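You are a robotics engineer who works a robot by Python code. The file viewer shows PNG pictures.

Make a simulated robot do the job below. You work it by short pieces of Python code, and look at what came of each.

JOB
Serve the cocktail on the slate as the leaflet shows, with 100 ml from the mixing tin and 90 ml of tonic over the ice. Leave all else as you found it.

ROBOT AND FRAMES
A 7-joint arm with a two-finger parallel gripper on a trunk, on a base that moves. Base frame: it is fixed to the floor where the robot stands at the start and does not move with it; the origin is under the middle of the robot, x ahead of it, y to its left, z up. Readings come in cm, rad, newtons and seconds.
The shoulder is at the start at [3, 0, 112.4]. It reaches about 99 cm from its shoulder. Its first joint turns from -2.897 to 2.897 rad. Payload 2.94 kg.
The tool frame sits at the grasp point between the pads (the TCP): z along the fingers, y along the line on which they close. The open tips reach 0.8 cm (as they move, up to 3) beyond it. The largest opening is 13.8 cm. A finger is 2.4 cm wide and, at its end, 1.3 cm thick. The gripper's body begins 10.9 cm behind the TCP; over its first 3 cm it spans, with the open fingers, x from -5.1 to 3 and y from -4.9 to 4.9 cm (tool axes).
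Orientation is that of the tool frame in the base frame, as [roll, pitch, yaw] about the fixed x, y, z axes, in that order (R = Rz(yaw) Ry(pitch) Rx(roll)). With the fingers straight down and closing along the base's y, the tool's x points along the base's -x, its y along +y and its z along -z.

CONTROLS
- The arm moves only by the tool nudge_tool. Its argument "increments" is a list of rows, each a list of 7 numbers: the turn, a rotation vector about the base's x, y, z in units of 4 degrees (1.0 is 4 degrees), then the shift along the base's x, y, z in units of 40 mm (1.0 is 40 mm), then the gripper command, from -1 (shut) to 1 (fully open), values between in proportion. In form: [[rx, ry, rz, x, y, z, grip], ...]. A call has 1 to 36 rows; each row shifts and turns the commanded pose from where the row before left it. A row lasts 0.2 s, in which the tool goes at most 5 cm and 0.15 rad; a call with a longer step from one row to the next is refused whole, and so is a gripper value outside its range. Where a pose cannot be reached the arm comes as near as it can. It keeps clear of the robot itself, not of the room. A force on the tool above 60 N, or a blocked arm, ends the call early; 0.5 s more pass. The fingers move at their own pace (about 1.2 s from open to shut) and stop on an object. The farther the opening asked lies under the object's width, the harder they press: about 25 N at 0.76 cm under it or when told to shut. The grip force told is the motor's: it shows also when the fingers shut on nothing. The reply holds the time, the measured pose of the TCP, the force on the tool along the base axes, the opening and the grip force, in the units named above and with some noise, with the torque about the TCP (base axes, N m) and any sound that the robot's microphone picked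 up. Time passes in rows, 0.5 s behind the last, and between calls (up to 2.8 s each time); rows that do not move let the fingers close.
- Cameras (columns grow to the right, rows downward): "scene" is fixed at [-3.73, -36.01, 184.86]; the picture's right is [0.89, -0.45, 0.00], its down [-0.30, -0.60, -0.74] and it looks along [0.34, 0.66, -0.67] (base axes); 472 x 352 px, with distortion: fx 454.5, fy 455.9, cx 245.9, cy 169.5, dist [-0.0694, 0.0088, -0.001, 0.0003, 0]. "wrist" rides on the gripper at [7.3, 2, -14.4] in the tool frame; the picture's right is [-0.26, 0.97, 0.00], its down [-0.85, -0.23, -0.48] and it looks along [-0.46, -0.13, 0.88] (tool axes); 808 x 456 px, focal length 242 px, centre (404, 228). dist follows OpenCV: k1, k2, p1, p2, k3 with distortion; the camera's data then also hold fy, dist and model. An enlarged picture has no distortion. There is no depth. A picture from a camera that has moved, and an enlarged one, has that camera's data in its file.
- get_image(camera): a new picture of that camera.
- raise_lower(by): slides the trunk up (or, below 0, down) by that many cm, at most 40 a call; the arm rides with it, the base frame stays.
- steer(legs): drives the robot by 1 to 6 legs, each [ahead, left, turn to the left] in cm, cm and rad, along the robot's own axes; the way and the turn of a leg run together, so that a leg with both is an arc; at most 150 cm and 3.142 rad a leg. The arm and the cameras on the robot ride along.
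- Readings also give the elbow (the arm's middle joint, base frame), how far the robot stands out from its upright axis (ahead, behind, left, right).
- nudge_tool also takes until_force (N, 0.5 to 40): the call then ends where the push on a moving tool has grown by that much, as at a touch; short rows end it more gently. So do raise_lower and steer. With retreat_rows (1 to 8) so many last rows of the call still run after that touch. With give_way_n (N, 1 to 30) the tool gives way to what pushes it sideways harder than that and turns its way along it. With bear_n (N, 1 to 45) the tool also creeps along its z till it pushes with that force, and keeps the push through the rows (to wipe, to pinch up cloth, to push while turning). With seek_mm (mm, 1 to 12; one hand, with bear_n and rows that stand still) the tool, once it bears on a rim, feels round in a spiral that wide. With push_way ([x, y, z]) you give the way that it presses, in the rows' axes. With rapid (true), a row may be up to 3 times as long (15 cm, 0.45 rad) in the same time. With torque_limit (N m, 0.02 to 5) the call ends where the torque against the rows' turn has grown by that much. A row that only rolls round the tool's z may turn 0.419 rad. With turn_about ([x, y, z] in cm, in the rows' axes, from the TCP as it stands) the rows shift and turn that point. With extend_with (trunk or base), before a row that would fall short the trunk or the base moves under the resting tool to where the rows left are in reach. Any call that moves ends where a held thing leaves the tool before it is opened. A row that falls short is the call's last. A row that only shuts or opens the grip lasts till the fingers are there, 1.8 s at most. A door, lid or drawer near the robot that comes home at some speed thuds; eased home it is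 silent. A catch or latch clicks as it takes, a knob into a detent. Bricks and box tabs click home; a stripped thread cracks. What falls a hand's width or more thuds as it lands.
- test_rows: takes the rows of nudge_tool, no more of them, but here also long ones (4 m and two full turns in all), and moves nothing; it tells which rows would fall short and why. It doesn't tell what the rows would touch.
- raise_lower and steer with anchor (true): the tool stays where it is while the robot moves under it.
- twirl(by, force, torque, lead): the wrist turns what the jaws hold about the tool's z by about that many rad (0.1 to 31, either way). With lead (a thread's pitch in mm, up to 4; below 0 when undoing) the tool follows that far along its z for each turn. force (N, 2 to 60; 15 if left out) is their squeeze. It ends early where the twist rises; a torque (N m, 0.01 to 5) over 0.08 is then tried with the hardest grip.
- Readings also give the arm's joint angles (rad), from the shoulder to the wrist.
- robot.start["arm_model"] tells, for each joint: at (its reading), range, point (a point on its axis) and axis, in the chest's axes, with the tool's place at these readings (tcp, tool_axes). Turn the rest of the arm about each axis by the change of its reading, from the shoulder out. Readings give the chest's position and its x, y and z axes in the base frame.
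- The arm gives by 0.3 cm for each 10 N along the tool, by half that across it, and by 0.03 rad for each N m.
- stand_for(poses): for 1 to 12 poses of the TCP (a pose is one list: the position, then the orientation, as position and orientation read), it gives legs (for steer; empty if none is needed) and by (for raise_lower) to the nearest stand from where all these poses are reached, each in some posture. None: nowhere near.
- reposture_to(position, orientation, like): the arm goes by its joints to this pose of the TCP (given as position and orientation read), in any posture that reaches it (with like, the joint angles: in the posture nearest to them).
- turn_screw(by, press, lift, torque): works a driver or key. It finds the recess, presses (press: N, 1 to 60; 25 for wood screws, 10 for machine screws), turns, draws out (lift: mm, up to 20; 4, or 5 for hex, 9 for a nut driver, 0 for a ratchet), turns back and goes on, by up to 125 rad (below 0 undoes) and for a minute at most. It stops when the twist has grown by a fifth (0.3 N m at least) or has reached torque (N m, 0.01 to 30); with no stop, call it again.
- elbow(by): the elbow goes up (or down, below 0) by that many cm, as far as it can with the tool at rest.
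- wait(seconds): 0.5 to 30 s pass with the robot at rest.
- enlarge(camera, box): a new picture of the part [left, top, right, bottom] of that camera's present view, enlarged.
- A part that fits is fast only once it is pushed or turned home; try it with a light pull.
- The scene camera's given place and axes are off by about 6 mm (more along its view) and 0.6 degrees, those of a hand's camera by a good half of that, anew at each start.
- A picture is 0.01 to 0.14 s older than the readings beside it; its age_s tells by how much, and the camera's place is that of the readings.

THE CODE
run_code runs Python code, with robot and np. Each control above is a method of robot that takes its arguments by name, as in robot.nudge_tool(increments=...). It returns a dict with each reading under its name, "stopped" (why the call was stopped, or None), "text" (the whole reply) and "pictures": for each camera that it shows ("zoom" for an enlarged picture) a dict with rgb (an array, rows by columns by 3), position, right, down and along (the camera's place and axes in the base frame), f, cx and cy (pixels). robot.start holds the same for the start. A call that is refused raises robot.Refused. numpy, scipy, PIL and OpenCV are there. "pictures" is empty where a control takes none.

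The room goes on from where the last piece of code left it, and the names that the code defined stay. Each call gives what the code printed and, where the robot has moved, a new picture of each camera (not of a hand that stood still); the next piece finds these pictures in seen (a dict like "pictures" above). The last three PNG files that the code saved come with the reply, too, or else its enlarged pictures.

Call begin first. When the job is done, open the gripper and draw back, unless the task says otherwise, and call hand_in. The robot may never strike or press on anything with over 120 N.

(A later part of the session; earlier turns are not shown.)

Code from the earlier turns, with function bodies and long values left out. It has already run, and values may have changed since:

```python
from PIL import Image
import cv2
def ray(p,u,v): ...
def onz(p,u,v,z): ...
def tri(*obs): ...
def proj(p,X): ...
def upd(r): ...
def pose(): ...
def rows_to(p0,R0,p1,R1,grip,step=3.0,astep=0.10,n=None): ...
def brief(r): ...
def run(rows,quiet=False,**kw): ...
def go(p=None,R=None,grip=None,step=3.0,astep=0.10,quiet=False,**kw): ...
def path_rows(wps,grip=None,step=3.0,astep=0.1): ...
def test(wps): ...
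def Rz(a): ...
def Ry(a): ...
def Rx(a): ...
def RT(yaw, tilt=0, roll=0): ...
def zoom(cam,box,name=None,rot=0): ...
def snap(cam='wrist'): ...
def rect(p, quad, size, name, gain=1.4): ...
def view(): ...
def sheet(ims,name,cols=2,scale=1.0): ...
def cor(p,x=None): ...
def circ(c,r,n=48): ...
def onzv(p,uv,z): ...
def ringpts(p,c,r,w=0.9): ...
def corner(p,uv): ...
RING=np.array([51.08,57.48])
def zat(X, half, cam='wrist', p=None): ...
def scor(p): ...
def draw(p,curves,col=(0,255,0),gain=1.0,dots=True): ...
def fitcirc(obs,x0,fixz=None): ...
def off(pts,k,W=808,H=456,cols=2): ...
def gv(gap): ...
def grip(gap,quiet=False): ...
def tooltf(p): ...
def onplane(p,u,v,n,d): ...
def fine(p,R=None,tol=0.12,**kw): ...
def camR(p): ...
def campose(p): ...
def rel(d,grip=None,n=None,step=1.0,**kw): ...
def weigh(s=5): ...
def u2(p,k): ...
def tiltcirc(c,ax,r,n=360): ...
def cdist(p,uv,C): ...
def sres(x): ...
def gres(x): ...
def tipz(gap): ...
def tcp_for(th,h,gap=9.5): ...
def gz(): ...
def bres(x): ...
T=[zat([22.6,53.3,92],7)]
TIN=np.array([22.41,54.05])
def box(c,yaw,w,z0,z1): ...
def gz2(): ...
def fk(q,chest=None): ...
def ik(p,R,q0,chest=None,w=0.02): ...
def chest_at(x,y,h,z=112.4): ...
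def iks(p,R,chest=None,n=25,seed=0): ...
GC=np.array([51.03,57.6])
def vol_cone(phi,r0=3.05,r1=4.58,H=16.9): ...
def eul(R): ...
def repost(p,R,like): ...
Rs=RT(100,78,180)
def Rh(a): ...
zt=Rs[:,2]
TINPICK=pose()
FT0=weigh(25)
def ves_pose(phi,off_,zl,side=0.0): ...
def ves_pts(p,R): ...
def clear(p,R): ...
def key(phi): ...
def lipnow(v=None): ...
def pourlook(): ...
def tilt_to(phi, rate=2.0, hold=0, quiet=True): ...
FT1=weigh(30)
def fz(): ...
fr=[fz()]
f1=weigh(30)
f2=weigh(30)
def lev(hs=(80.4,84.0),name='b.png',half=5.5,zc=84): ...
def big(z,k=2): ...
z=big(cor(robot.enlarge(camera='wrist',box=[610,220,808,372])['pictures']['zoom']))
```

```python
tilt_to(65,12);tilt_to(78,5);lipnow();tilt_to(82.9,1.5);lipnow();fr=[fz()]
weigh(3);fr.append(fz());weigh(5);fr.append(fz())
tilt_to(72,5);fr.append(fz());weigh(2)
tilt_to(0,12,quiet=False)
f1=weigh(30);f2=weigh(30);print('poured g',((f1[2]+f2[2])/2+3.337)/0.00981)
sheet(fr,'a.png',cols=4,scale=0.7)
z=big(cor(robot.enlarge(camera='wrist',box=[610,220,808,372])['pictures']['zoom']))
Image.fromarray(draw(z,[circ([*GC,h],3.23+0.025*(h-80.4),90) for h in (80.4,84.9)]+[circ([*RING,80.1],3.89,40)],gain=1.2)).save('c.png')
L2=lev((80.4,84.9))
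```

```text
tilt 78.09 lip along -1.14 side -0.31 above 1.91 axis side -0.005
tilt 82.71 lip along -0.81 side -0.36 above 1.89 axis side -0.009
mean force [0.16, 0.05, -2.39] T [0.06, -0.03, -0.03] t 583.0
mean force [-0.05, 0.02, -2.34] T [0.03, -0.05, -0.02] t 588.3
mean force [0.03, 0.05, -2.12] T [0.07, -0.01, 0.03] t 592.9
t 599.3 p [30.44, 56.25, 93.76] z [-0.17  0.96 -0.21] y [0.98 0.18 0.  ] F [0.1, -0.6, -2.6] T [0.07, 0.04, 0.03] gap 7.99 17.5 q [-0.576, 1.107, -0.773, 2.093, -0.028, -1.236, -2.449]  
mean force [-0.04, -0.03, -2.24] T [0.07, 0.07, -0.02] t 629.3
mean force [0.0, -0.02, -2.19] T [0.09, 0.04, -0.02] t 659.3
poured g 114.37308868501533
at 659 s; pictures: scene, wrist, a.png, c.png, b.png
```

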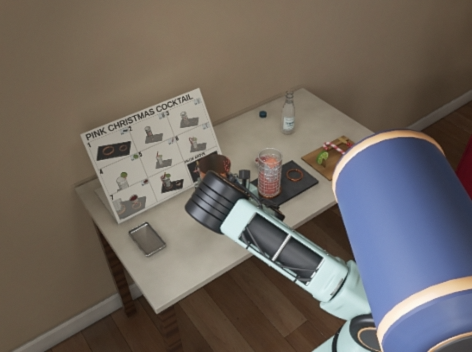

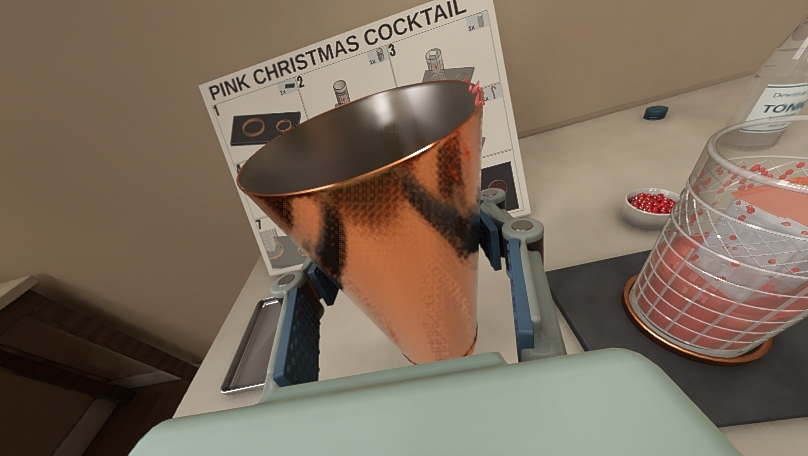

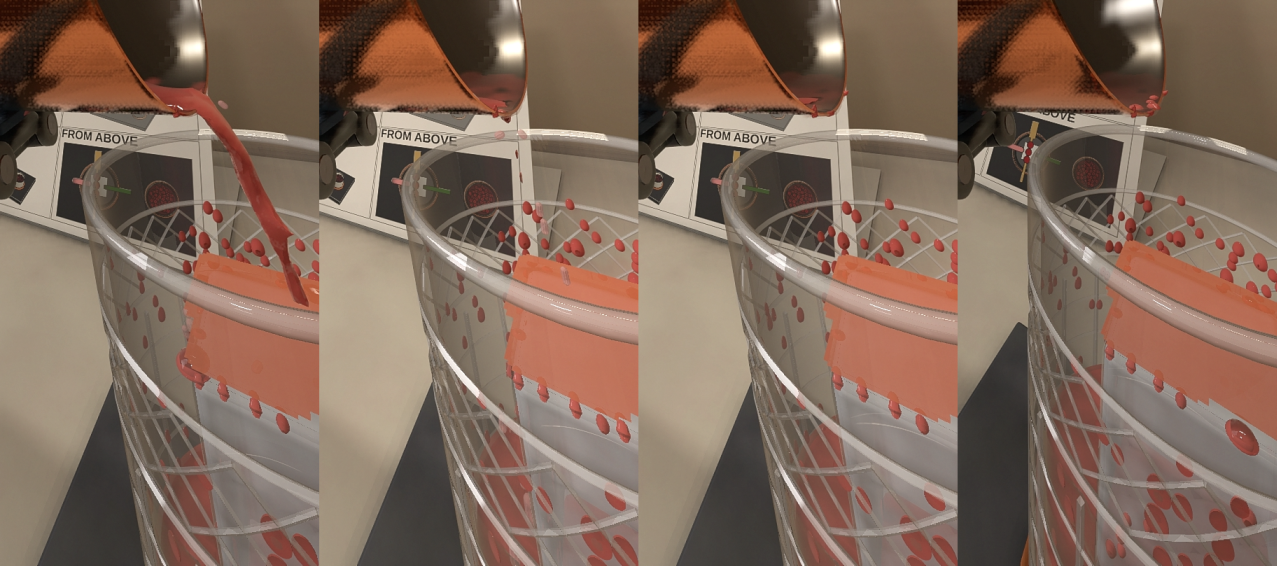

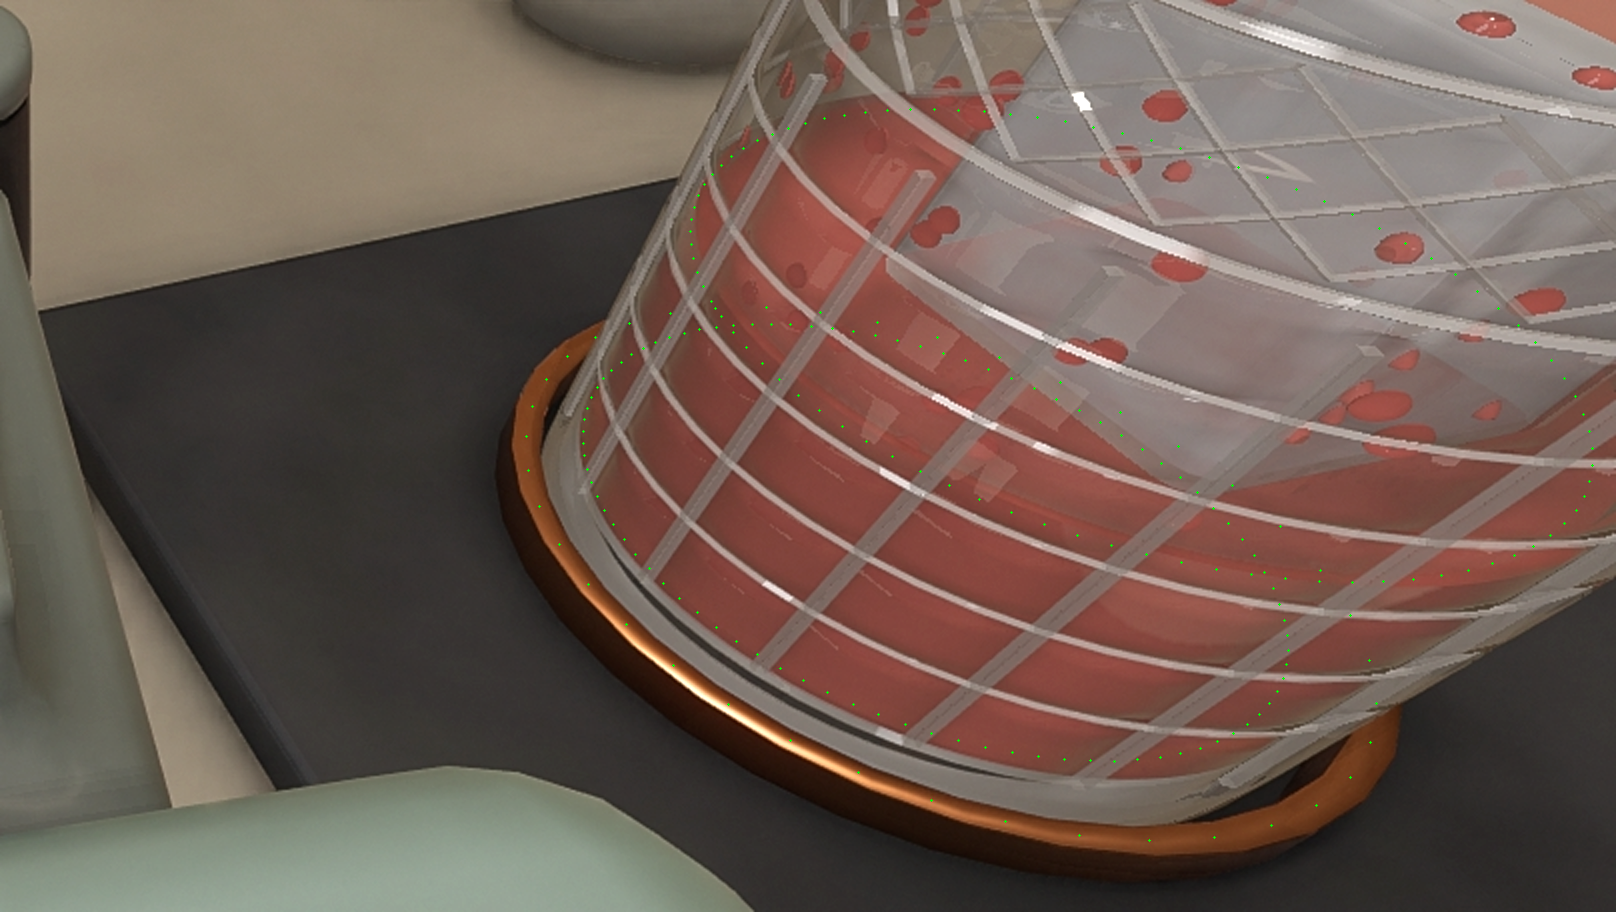

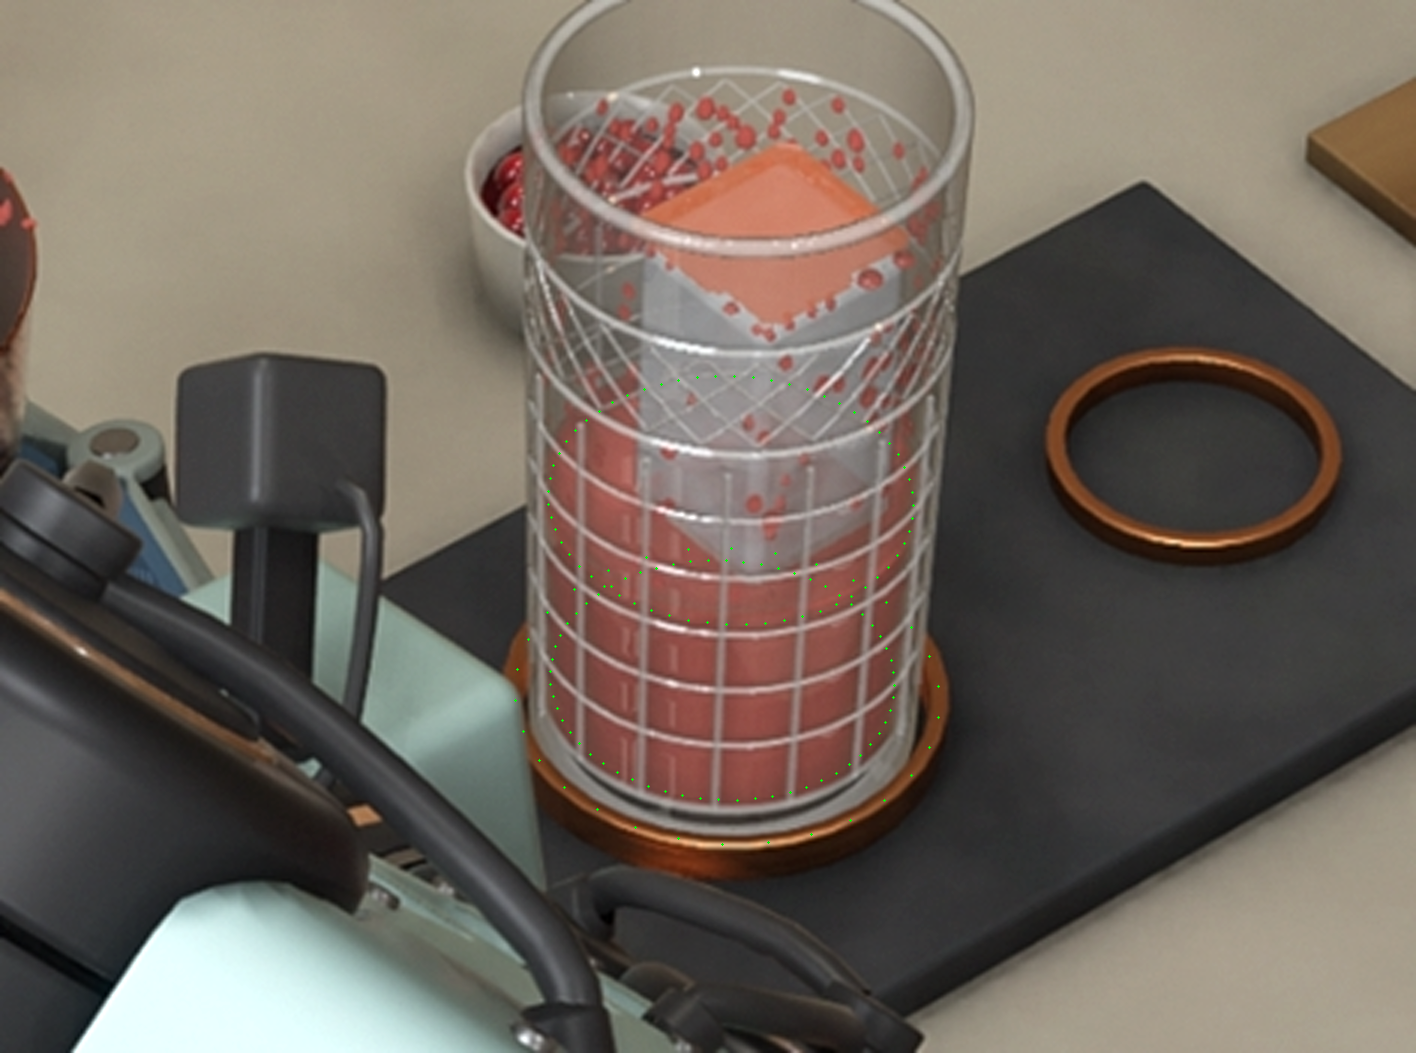

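```python
FW=[weigh(30) for _ in range(3)]
pp,RR=TINPICK
go(pp+[0,0,4],Rs,step=0.8,quiet=True)
fine(pp+[0,0,1.0],Rs,step=0.5)
r=rel([0,0,-1.4],step=0.12,until_force=3.5)
weigh(1)
```

```text
mean force [0.02, 0.04, -2.23] T [0.05, 0.04, 0.0] t 689.3
mean force [0.02, -0.04, -2.25] T [0.04, 0.03, -0.02] t 719.3
mean force [0.04, -0.01, -2.28] T [0.05, 0.02, -0.02] t 749.3
t 753.5 p [21.94, 56.28, 88.8] z [-0.17  0.96 -0.2 ] y [0.98 0.18 0.  ] F [-0.4, 0.5, -1.8] T [0.07, 0.03, 0.01] gap 7.99 17.6 q [-0.693, 1.201, -0.658, 1.986, 0.213, -1.141, -2.546]  
t 756.5 p [22.11, 56.21, 87.7] z [-0.17  0.96 -0.2 ] y [ 0.98  0.18 -0.  ] F [-0.9, -0.8, 0.3] T [0.02, 0.06, 0.0] gap 7.99 18.1 q [-0.686, 1.229, -0.649, 1.969, 0.225, -1.15, -2.541] STOP stopped in row 12: the force on the tool changed by as much as was asked; the commanded pose now lies on the row's line, as far along as the tool got
mean force [-0.28, 0.03, 0.17] T [0.05, 0.1, 0.01] t 757.5
at 758 s; pictures: scene, wrist
```

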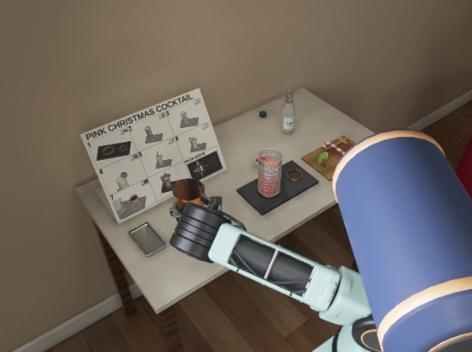

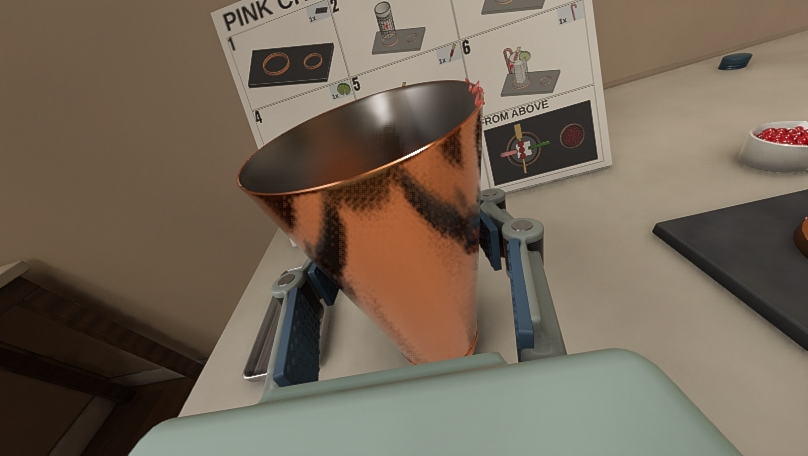

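```python
run([[0,0,0,0,0,0,gv(g)] for g in (7.8,8.6,10,12,13.8,13.8)],quiet=True)
p0,_=pose()
go(p0-zt*14,Rs,step=1.2)
wp=[([36,45,89],RT(100,80,180)),([51.5,47,86.5],RT(100,84,180))]
test(wp)
run(path_rows(wp,step=1.5))
v=view();LV=[]
z=big(zat([*GC,84],6));LV.append(z)
Image.fromarray(draw(z,[circ([*GC,h],3.23+0.025*(h-80.4),90) for h in (80.4,85.05)]+[circ([*RING,80.1],3.89,40)],gain=1.2)).save('a.png')
F00=weigh(30)
```

```text
t 762.7 p [24.38, 42.93, 90.62] z [-0.17  0.96 -0.2 ] y [ 0.98  0.18 -0.  ] F [0.5, -1.0, -0.4] T [0.04, -0.01, 0.04] gap 13.8 0.1 q [-0.827, 1.127, -0.625, 2.419, 0.297, -1.44, -2.501]  
every row is in reach
t 767.0 p [51.49, 47.03, 86.56] z [-0.17  0.98 -0.11] y [0.98 0.18 0.01] F [-0.2, 0.7, 0.1] T [0.03, 0.0, 0.04] gap 13.8 0.0 q [-0.159, 1.557, -0.873, 2.077, -0.01, -1.897, -2.272]  
mean force [0.03, 0.03, -0.05] T [0.01, 0.01, -0.01] t 797.5
at 797 s; pictures: scene, wrist, a.png
```

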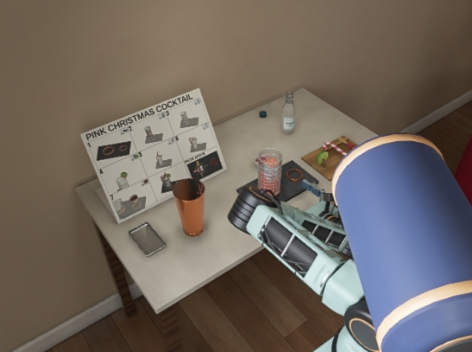

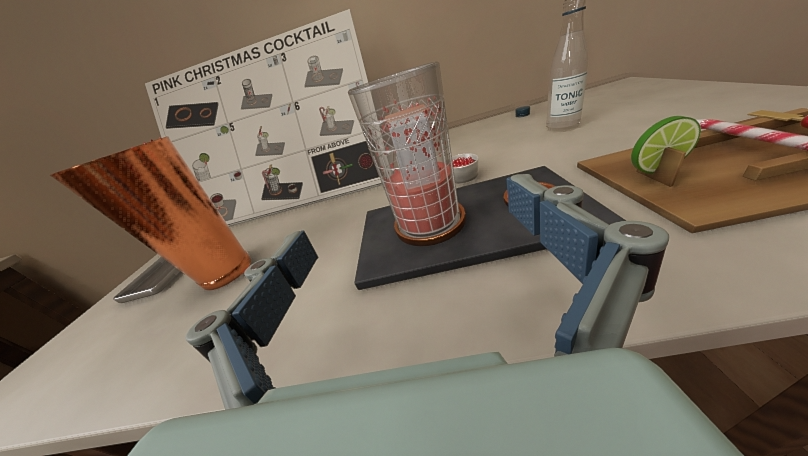

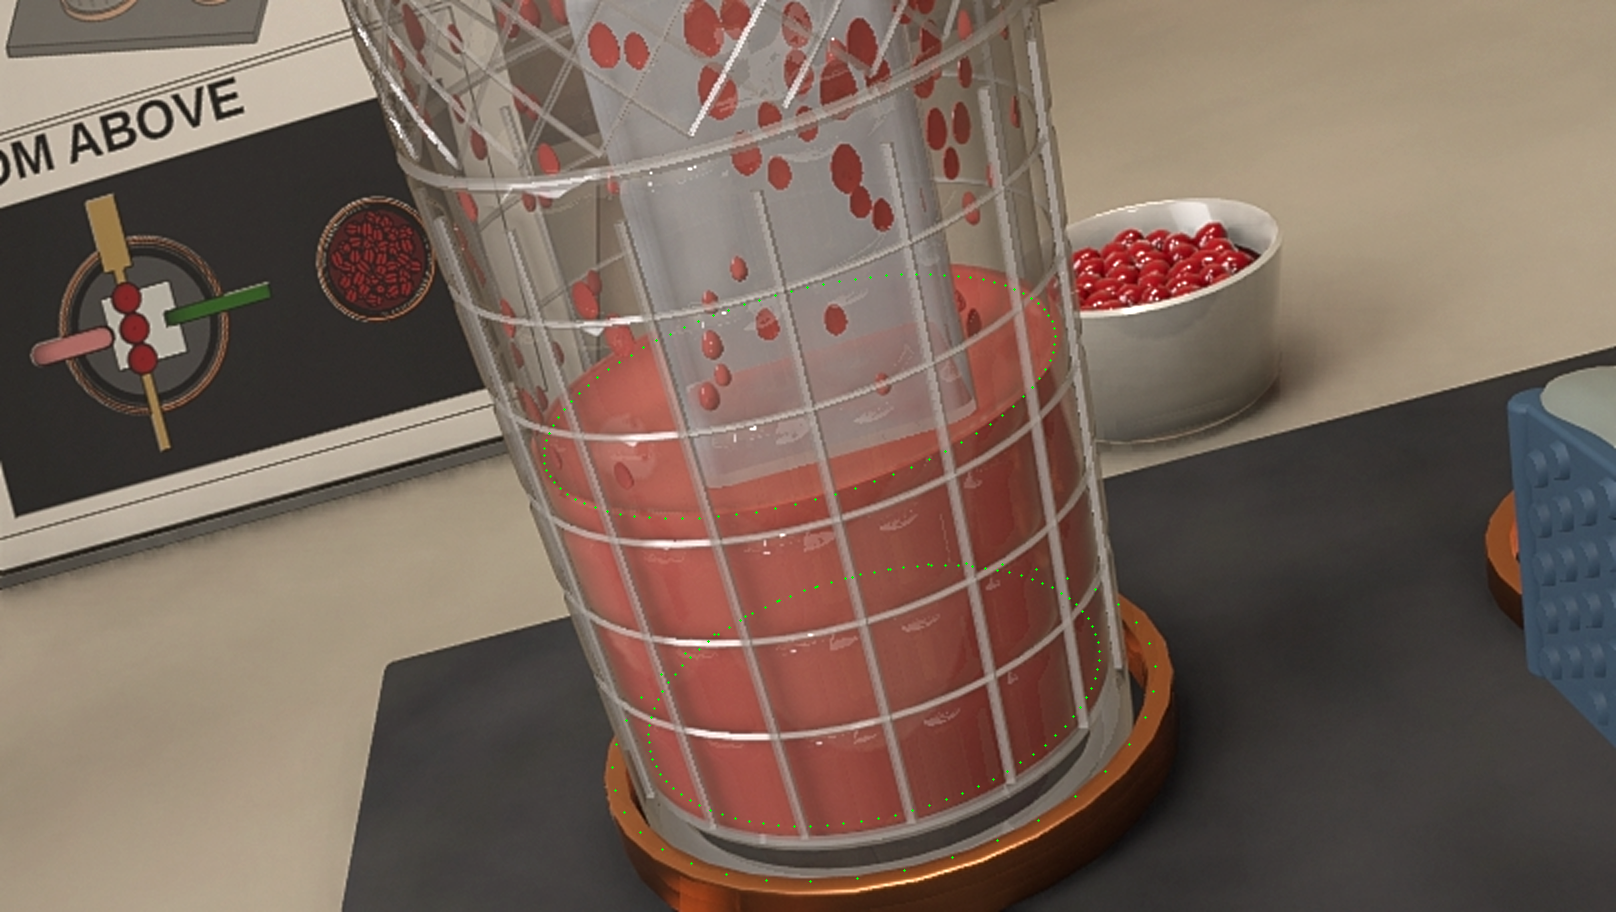

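```python
go([51.3,53.5,85.8],RT(100,86,180),step=1.0,until_force=4)
v=view();LV=[]
z=big(zat([*GC,83.0],4.3));LV.append(z)
Image.fromarray(draw(z,[],gain=1.2)).save('a.png')
z=big(zat([*GC,85.1],2.6));LV.append(z)
Image.fromarray(draw(z,[],gain=1.2)).save('b.png')
```

```text
t 800.5 p [51.2, 53.41, 86.04] z [-0.17  0.98 -0.07] y [ 0.98  0.18 -0.  ] F [0.8, 0.1, 0.1] T [-0.01, 0.0, -0.01] gap 13.8 0.0 q [-0.147, 1.56, -0.866, 1.881, 0.016, -1.74, -2.269]
at 801 s; pictures: scene, wrist, a.png, b.png
```

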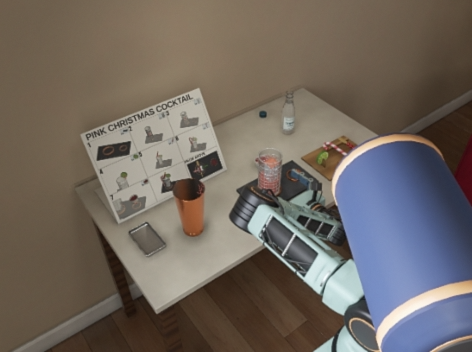

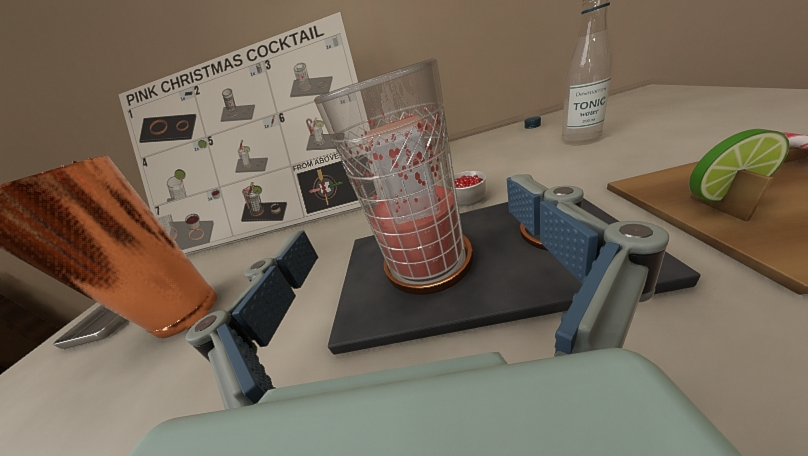

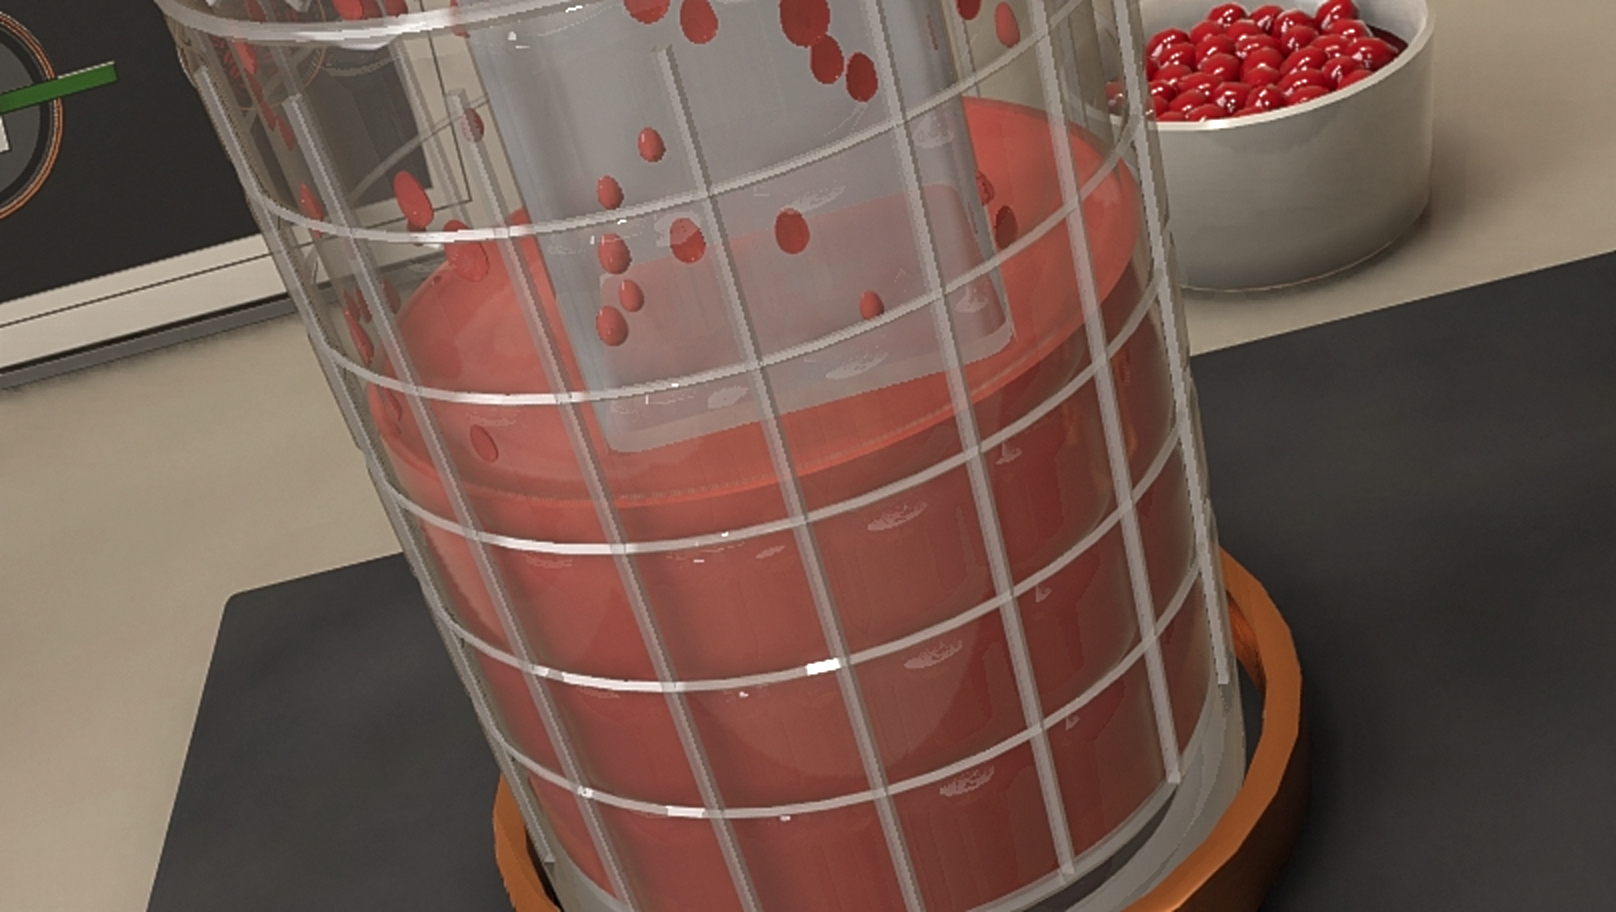

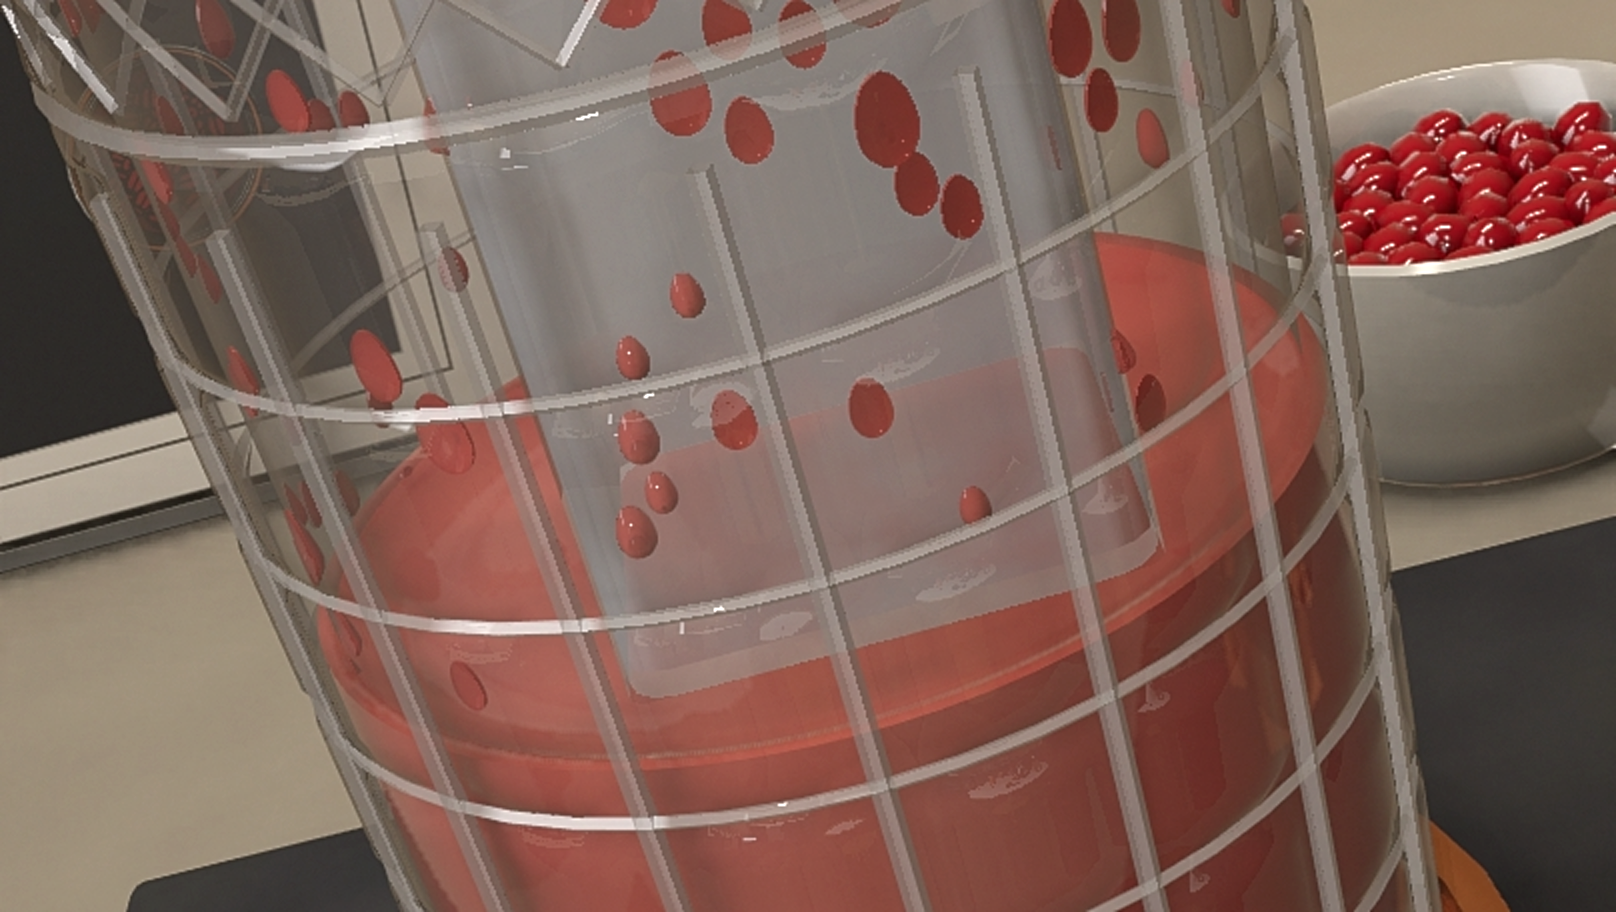

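```python
z=LV[0]
surf=[(365,400),(385,460),(470,492),(620,507),(800,478),(980,398),(1090,310),(1138,230),(1128,170),(1040,112),(970,97),(520,212),(440,265),(400,315)]
flo=[(560,875),(610,905),(1065,866),(1130,818),(1180,755),(1203,700)]
ringp=[(1250,600),(1285,690),(1270,790),(1200,885),(508,810)]
print('ring',fitcirc([(z,ringp)],[51,57.5,80.1,3.89],80.05))
for zz in (84.9,85.0,85.1,85.2,85.3):print('surf',fitcirc([(z,surf)],[51,57.5,85,3.4],zz))
print('surf free',fitcirc([(z,surf)],[51,57.5,85,3.4]))
for zz in (80.2,80.4,80.6):print('floor',fitcirc([(z,flo)],[51,57.5,85,3.4],zz))
for zz in (84.9,85.0,85.1):
    Q=onzv(z,[(610,455),(1017,345),(950,183),(600,268)],zz);print(zz,Q[:,:2].ravel(),np.linalg.norm(np.diff(Q,axis=0),axis=1))
z2=big(zat([*GC,80.4],2.6));LV.append(z2)
Image.fromarray(draw(z2,[circ([*RING,80.05],3.89,60)],gain=1.2)).save('a.png')
z3=big(zat([*GC,92.4],3.2));LV.append(z3)
Image.fromarray(draw(z3,[circ([*GC,94.22],3.88,60)],gain=1.2)).save('b.png')
```

```text
ring (array([51.08, 57.15, 80.05,  3.9 ]), 0.010445769782874013)
surf (array([50.8 , 57.92, 84.9 ,  3.58]), 0.038926766920300476)
surf (array([50.85, 57.73, 85.  ,  3.54]), 0.038496599902516186)
surf (array([50.9 , 57.54, 85.1 ,  3.5 ]), 0.03806643288574543)
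surf (array([50.95, 57.34, 85.2 ,  3.46]), 0.037636265913582385)
surf (array([51.01, 57.15, 85.3 ,  3.42]), 0.037206098849805976)
surf free (array([55.51, 40.36, 93.95,  0.  ]), 2.2633732893380448e-07)
floor (array([50.8 , 57.66, 80.2 ,  3.51]), 0.023037927577541507)
floor (array([50.87, 57.41, 80.4 ,  3.46]), 0.022702811478811334)
floor (array([50.94, 57.16, 80.6 ,  3.41]), 0.022367695381893284)
84.9 [50.04 55.21 53.38 55.95 52.66 59.1  49.3  58.63] [3.42 3.24 3.4 ]
85.0 [50.1  55.04 53.4  55.77 52.7  58.9  49.37 58.42] [3.38 3.2  3.36]
85.1 [50.16 54.88 53.42 55.6  52.73 58.69 49.44 58.22] [3.35 3.16 3.32]
at 801 s; pictures: a.png, b.png
```

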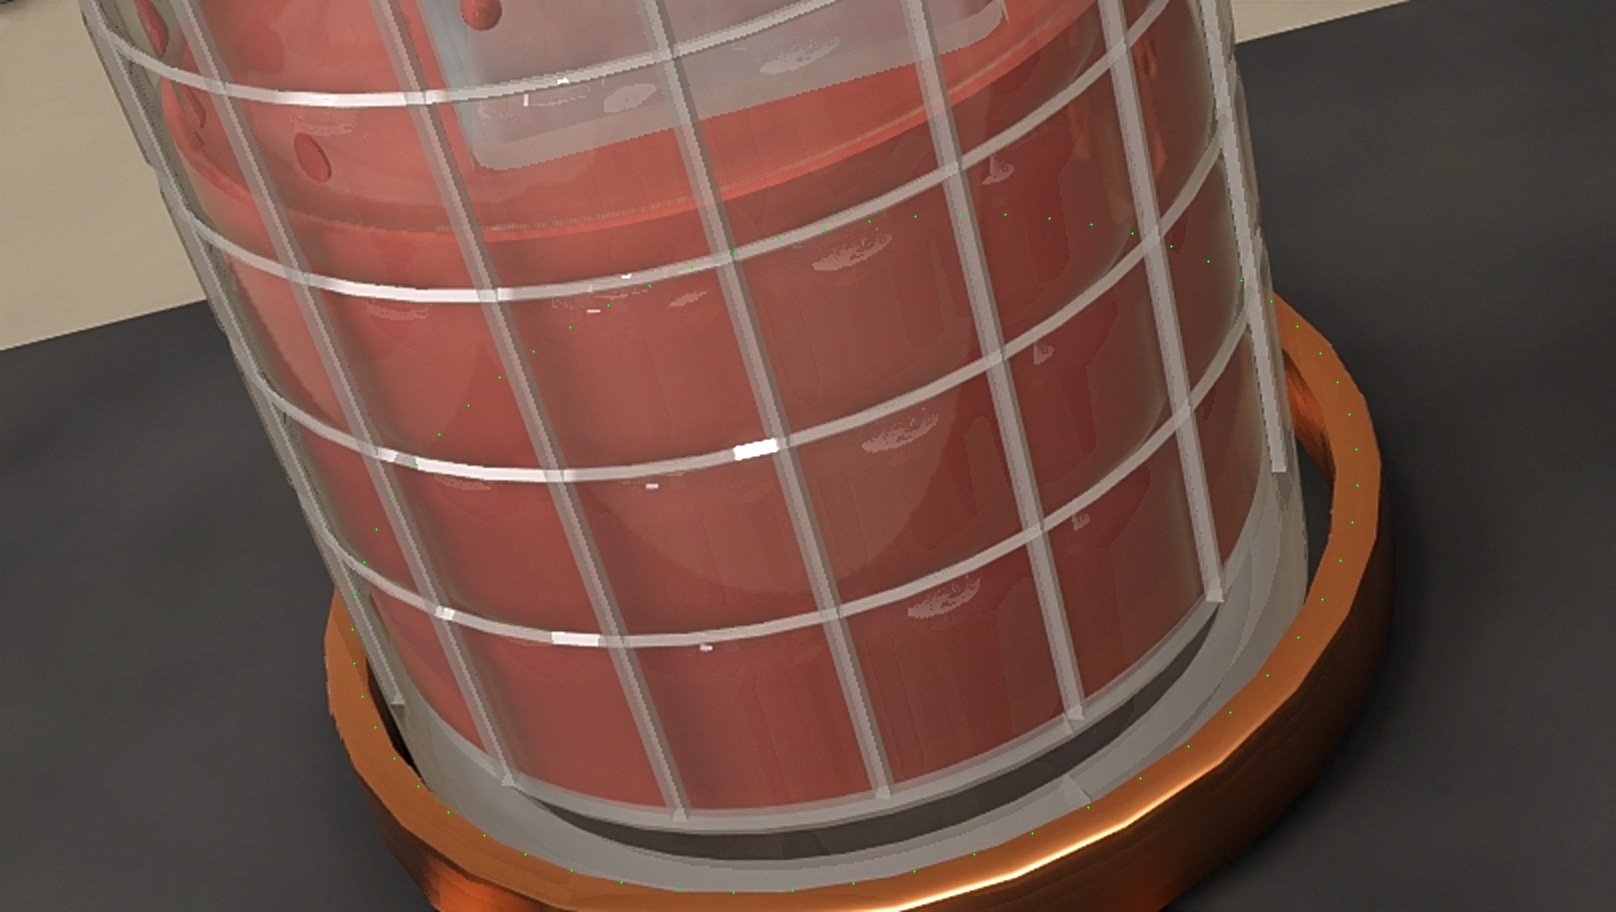

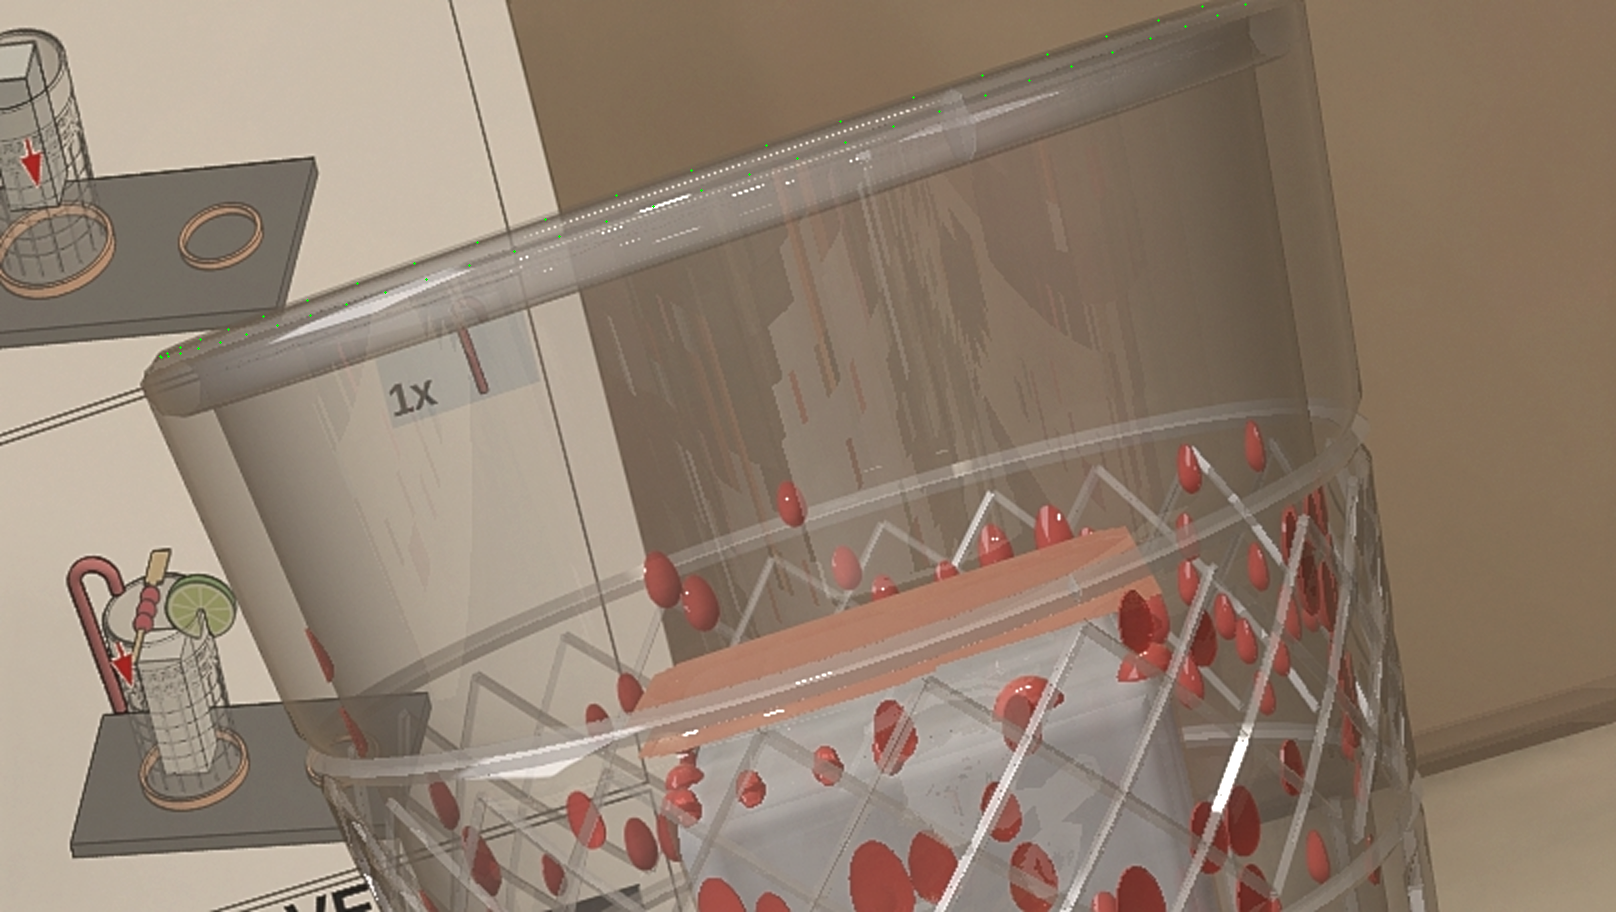

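```python
go([52.5,45,88],RT(100,82,180),step=1.2,quiet=True)
wp=[([45,44,101],RT(100,65,180)),([28,48,104],RT(100,35,180)),([22.4,54,101],RT(100,28,180))]
test(wp)
run(path_rows(wp,step=2))
v=view();T2=[big(zat([*TIN,80],4.5))]
Image.fromarray(draw(T2[0],[circ([*TIN,79.2],3.15,60),circ([*TIN,95.1],4.6,90)],gain=1.5)).save('a.png')
sheet([draw(big(T[k]),[circ([*TIN,82.3],3.43,60),circ([*TIN,95.1],4.6,90)],gain=1.5)[50:900,400:1250] for k in (0,2)],'b.png')
```

```text
every row is in reach
t 807.9 p [22.38, 53.93, 101.01] z [-0.08  0.46 -0.88] y [ 0.98  0.18 -0.  ] F [0.7, -0.2, 0.2] T [0.0, 0.05, 0.03] gap 13.8 0.0 q [-0.922, 1.248, -1.599, 1.628, -1.55, -1.225, -0.801]
at 808 s; pictures: scene, wrist, a.png, b.png
```

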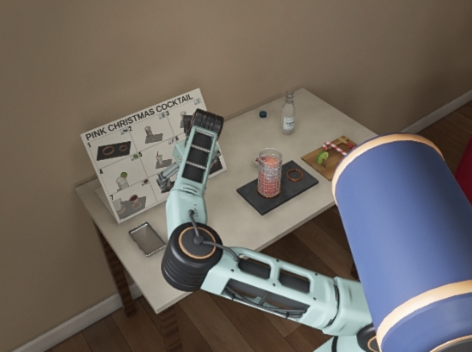

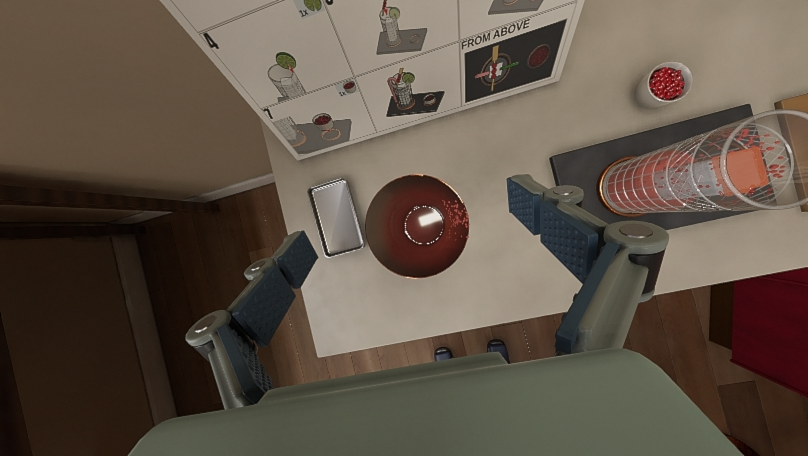

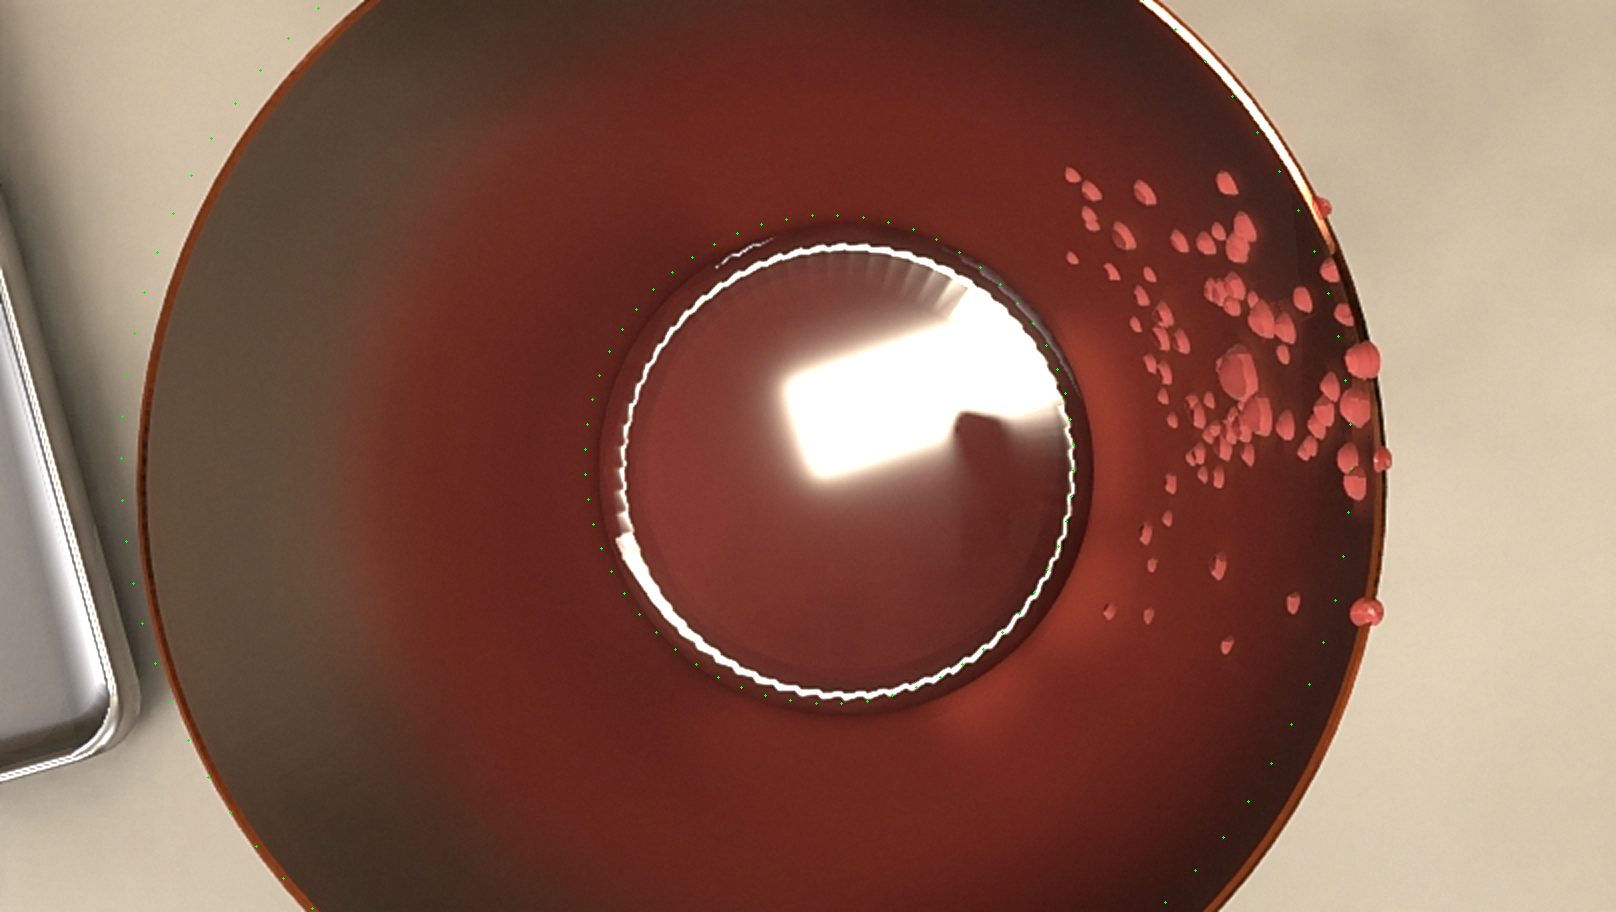

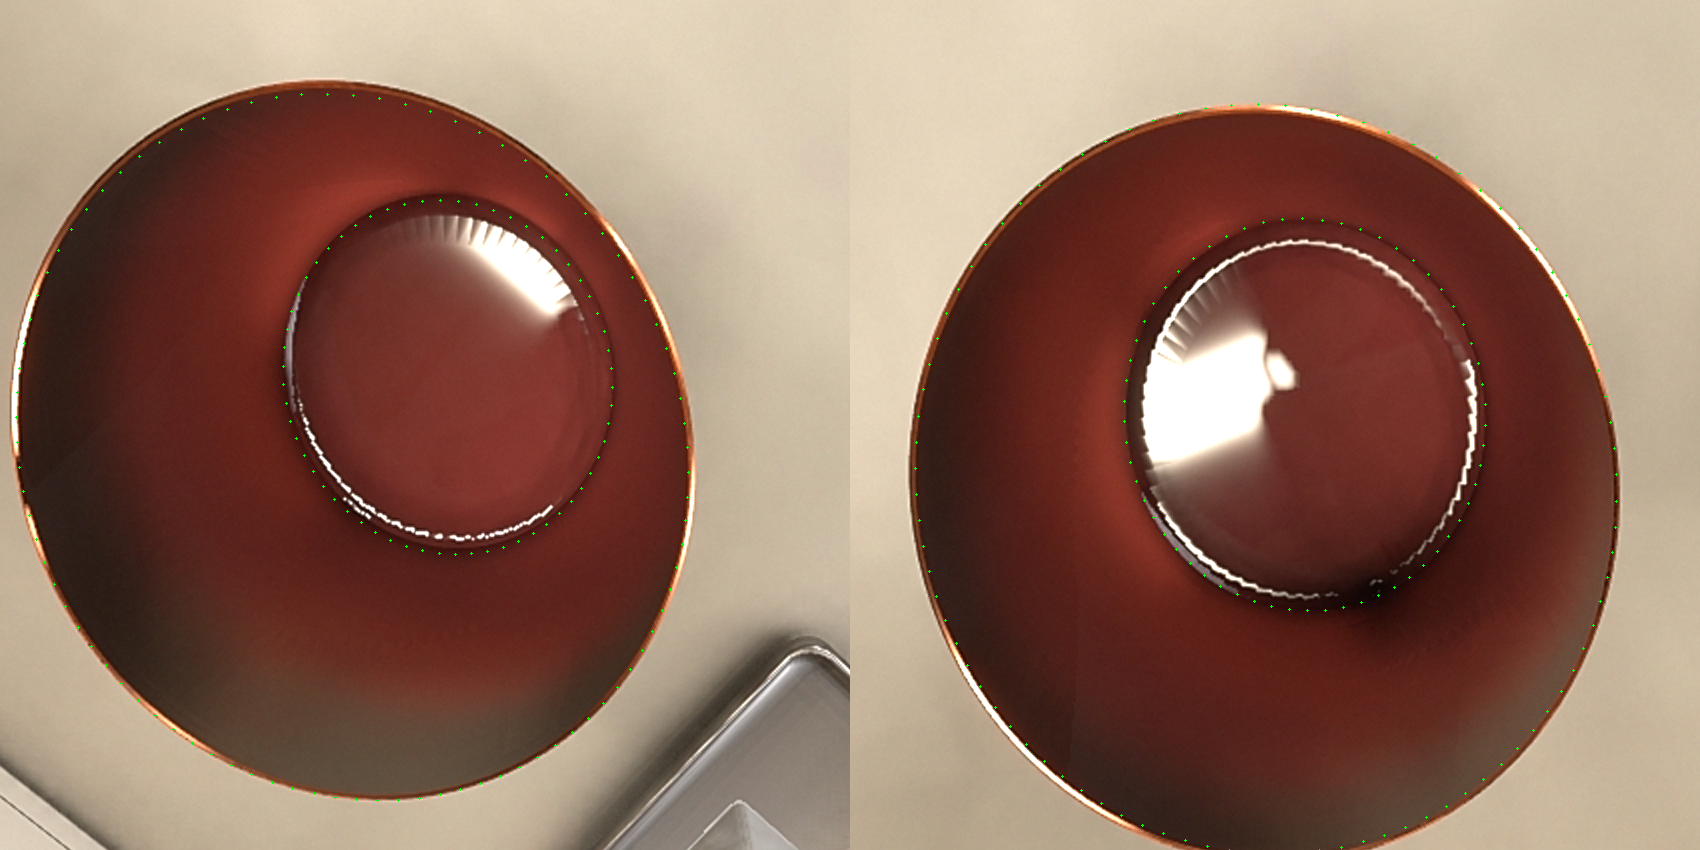

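```python
go([27,42,113],RT(100,28,180),step=2)
repost([38,34,114],RT(100,0),[0.1,0.1,0.1,1.8,0,1.3,0])
r=upd(robot.steer(legs=[[10,-28,0]]));print(r['robot x, y, heading'],r['position'])
```

```text
t 810.6 p [26.89, 41.89, 112.98] z [-0.08  0.46 -0.89] y [ 0.98  0.17 -0.  ] F [-0.5, 0.2, 0.3] T [0.0, -0.01, 0.01] gap 13.8 0.0 q [-1.15, 1.058, -1.925, 1.902, -1.792, -1.398, -0.915]  
target q [ 0.2   0.15  0.03  1.69 -0.    1.31 -0.2 ] 5.7083108776094415e-06
t 816.4 p [37.97, 34.11, 114.03] z [ 0. -0. -1.] y [-0.98 -0.18 -0.  ] F [-0.1, 0.2, -1.1] T [-0.01, -0.03, -0.03] gap 13.8 0.1 q [0.152, 0.147, -0.023, 1.693, -0.002, 1.304, -0.199]  
[37.21, -0.72, 147.16]
[63.69, 1.81, 1.723] [64.21, 47.86, 113.97]
at 819 s; pictures: scene, wrist
```

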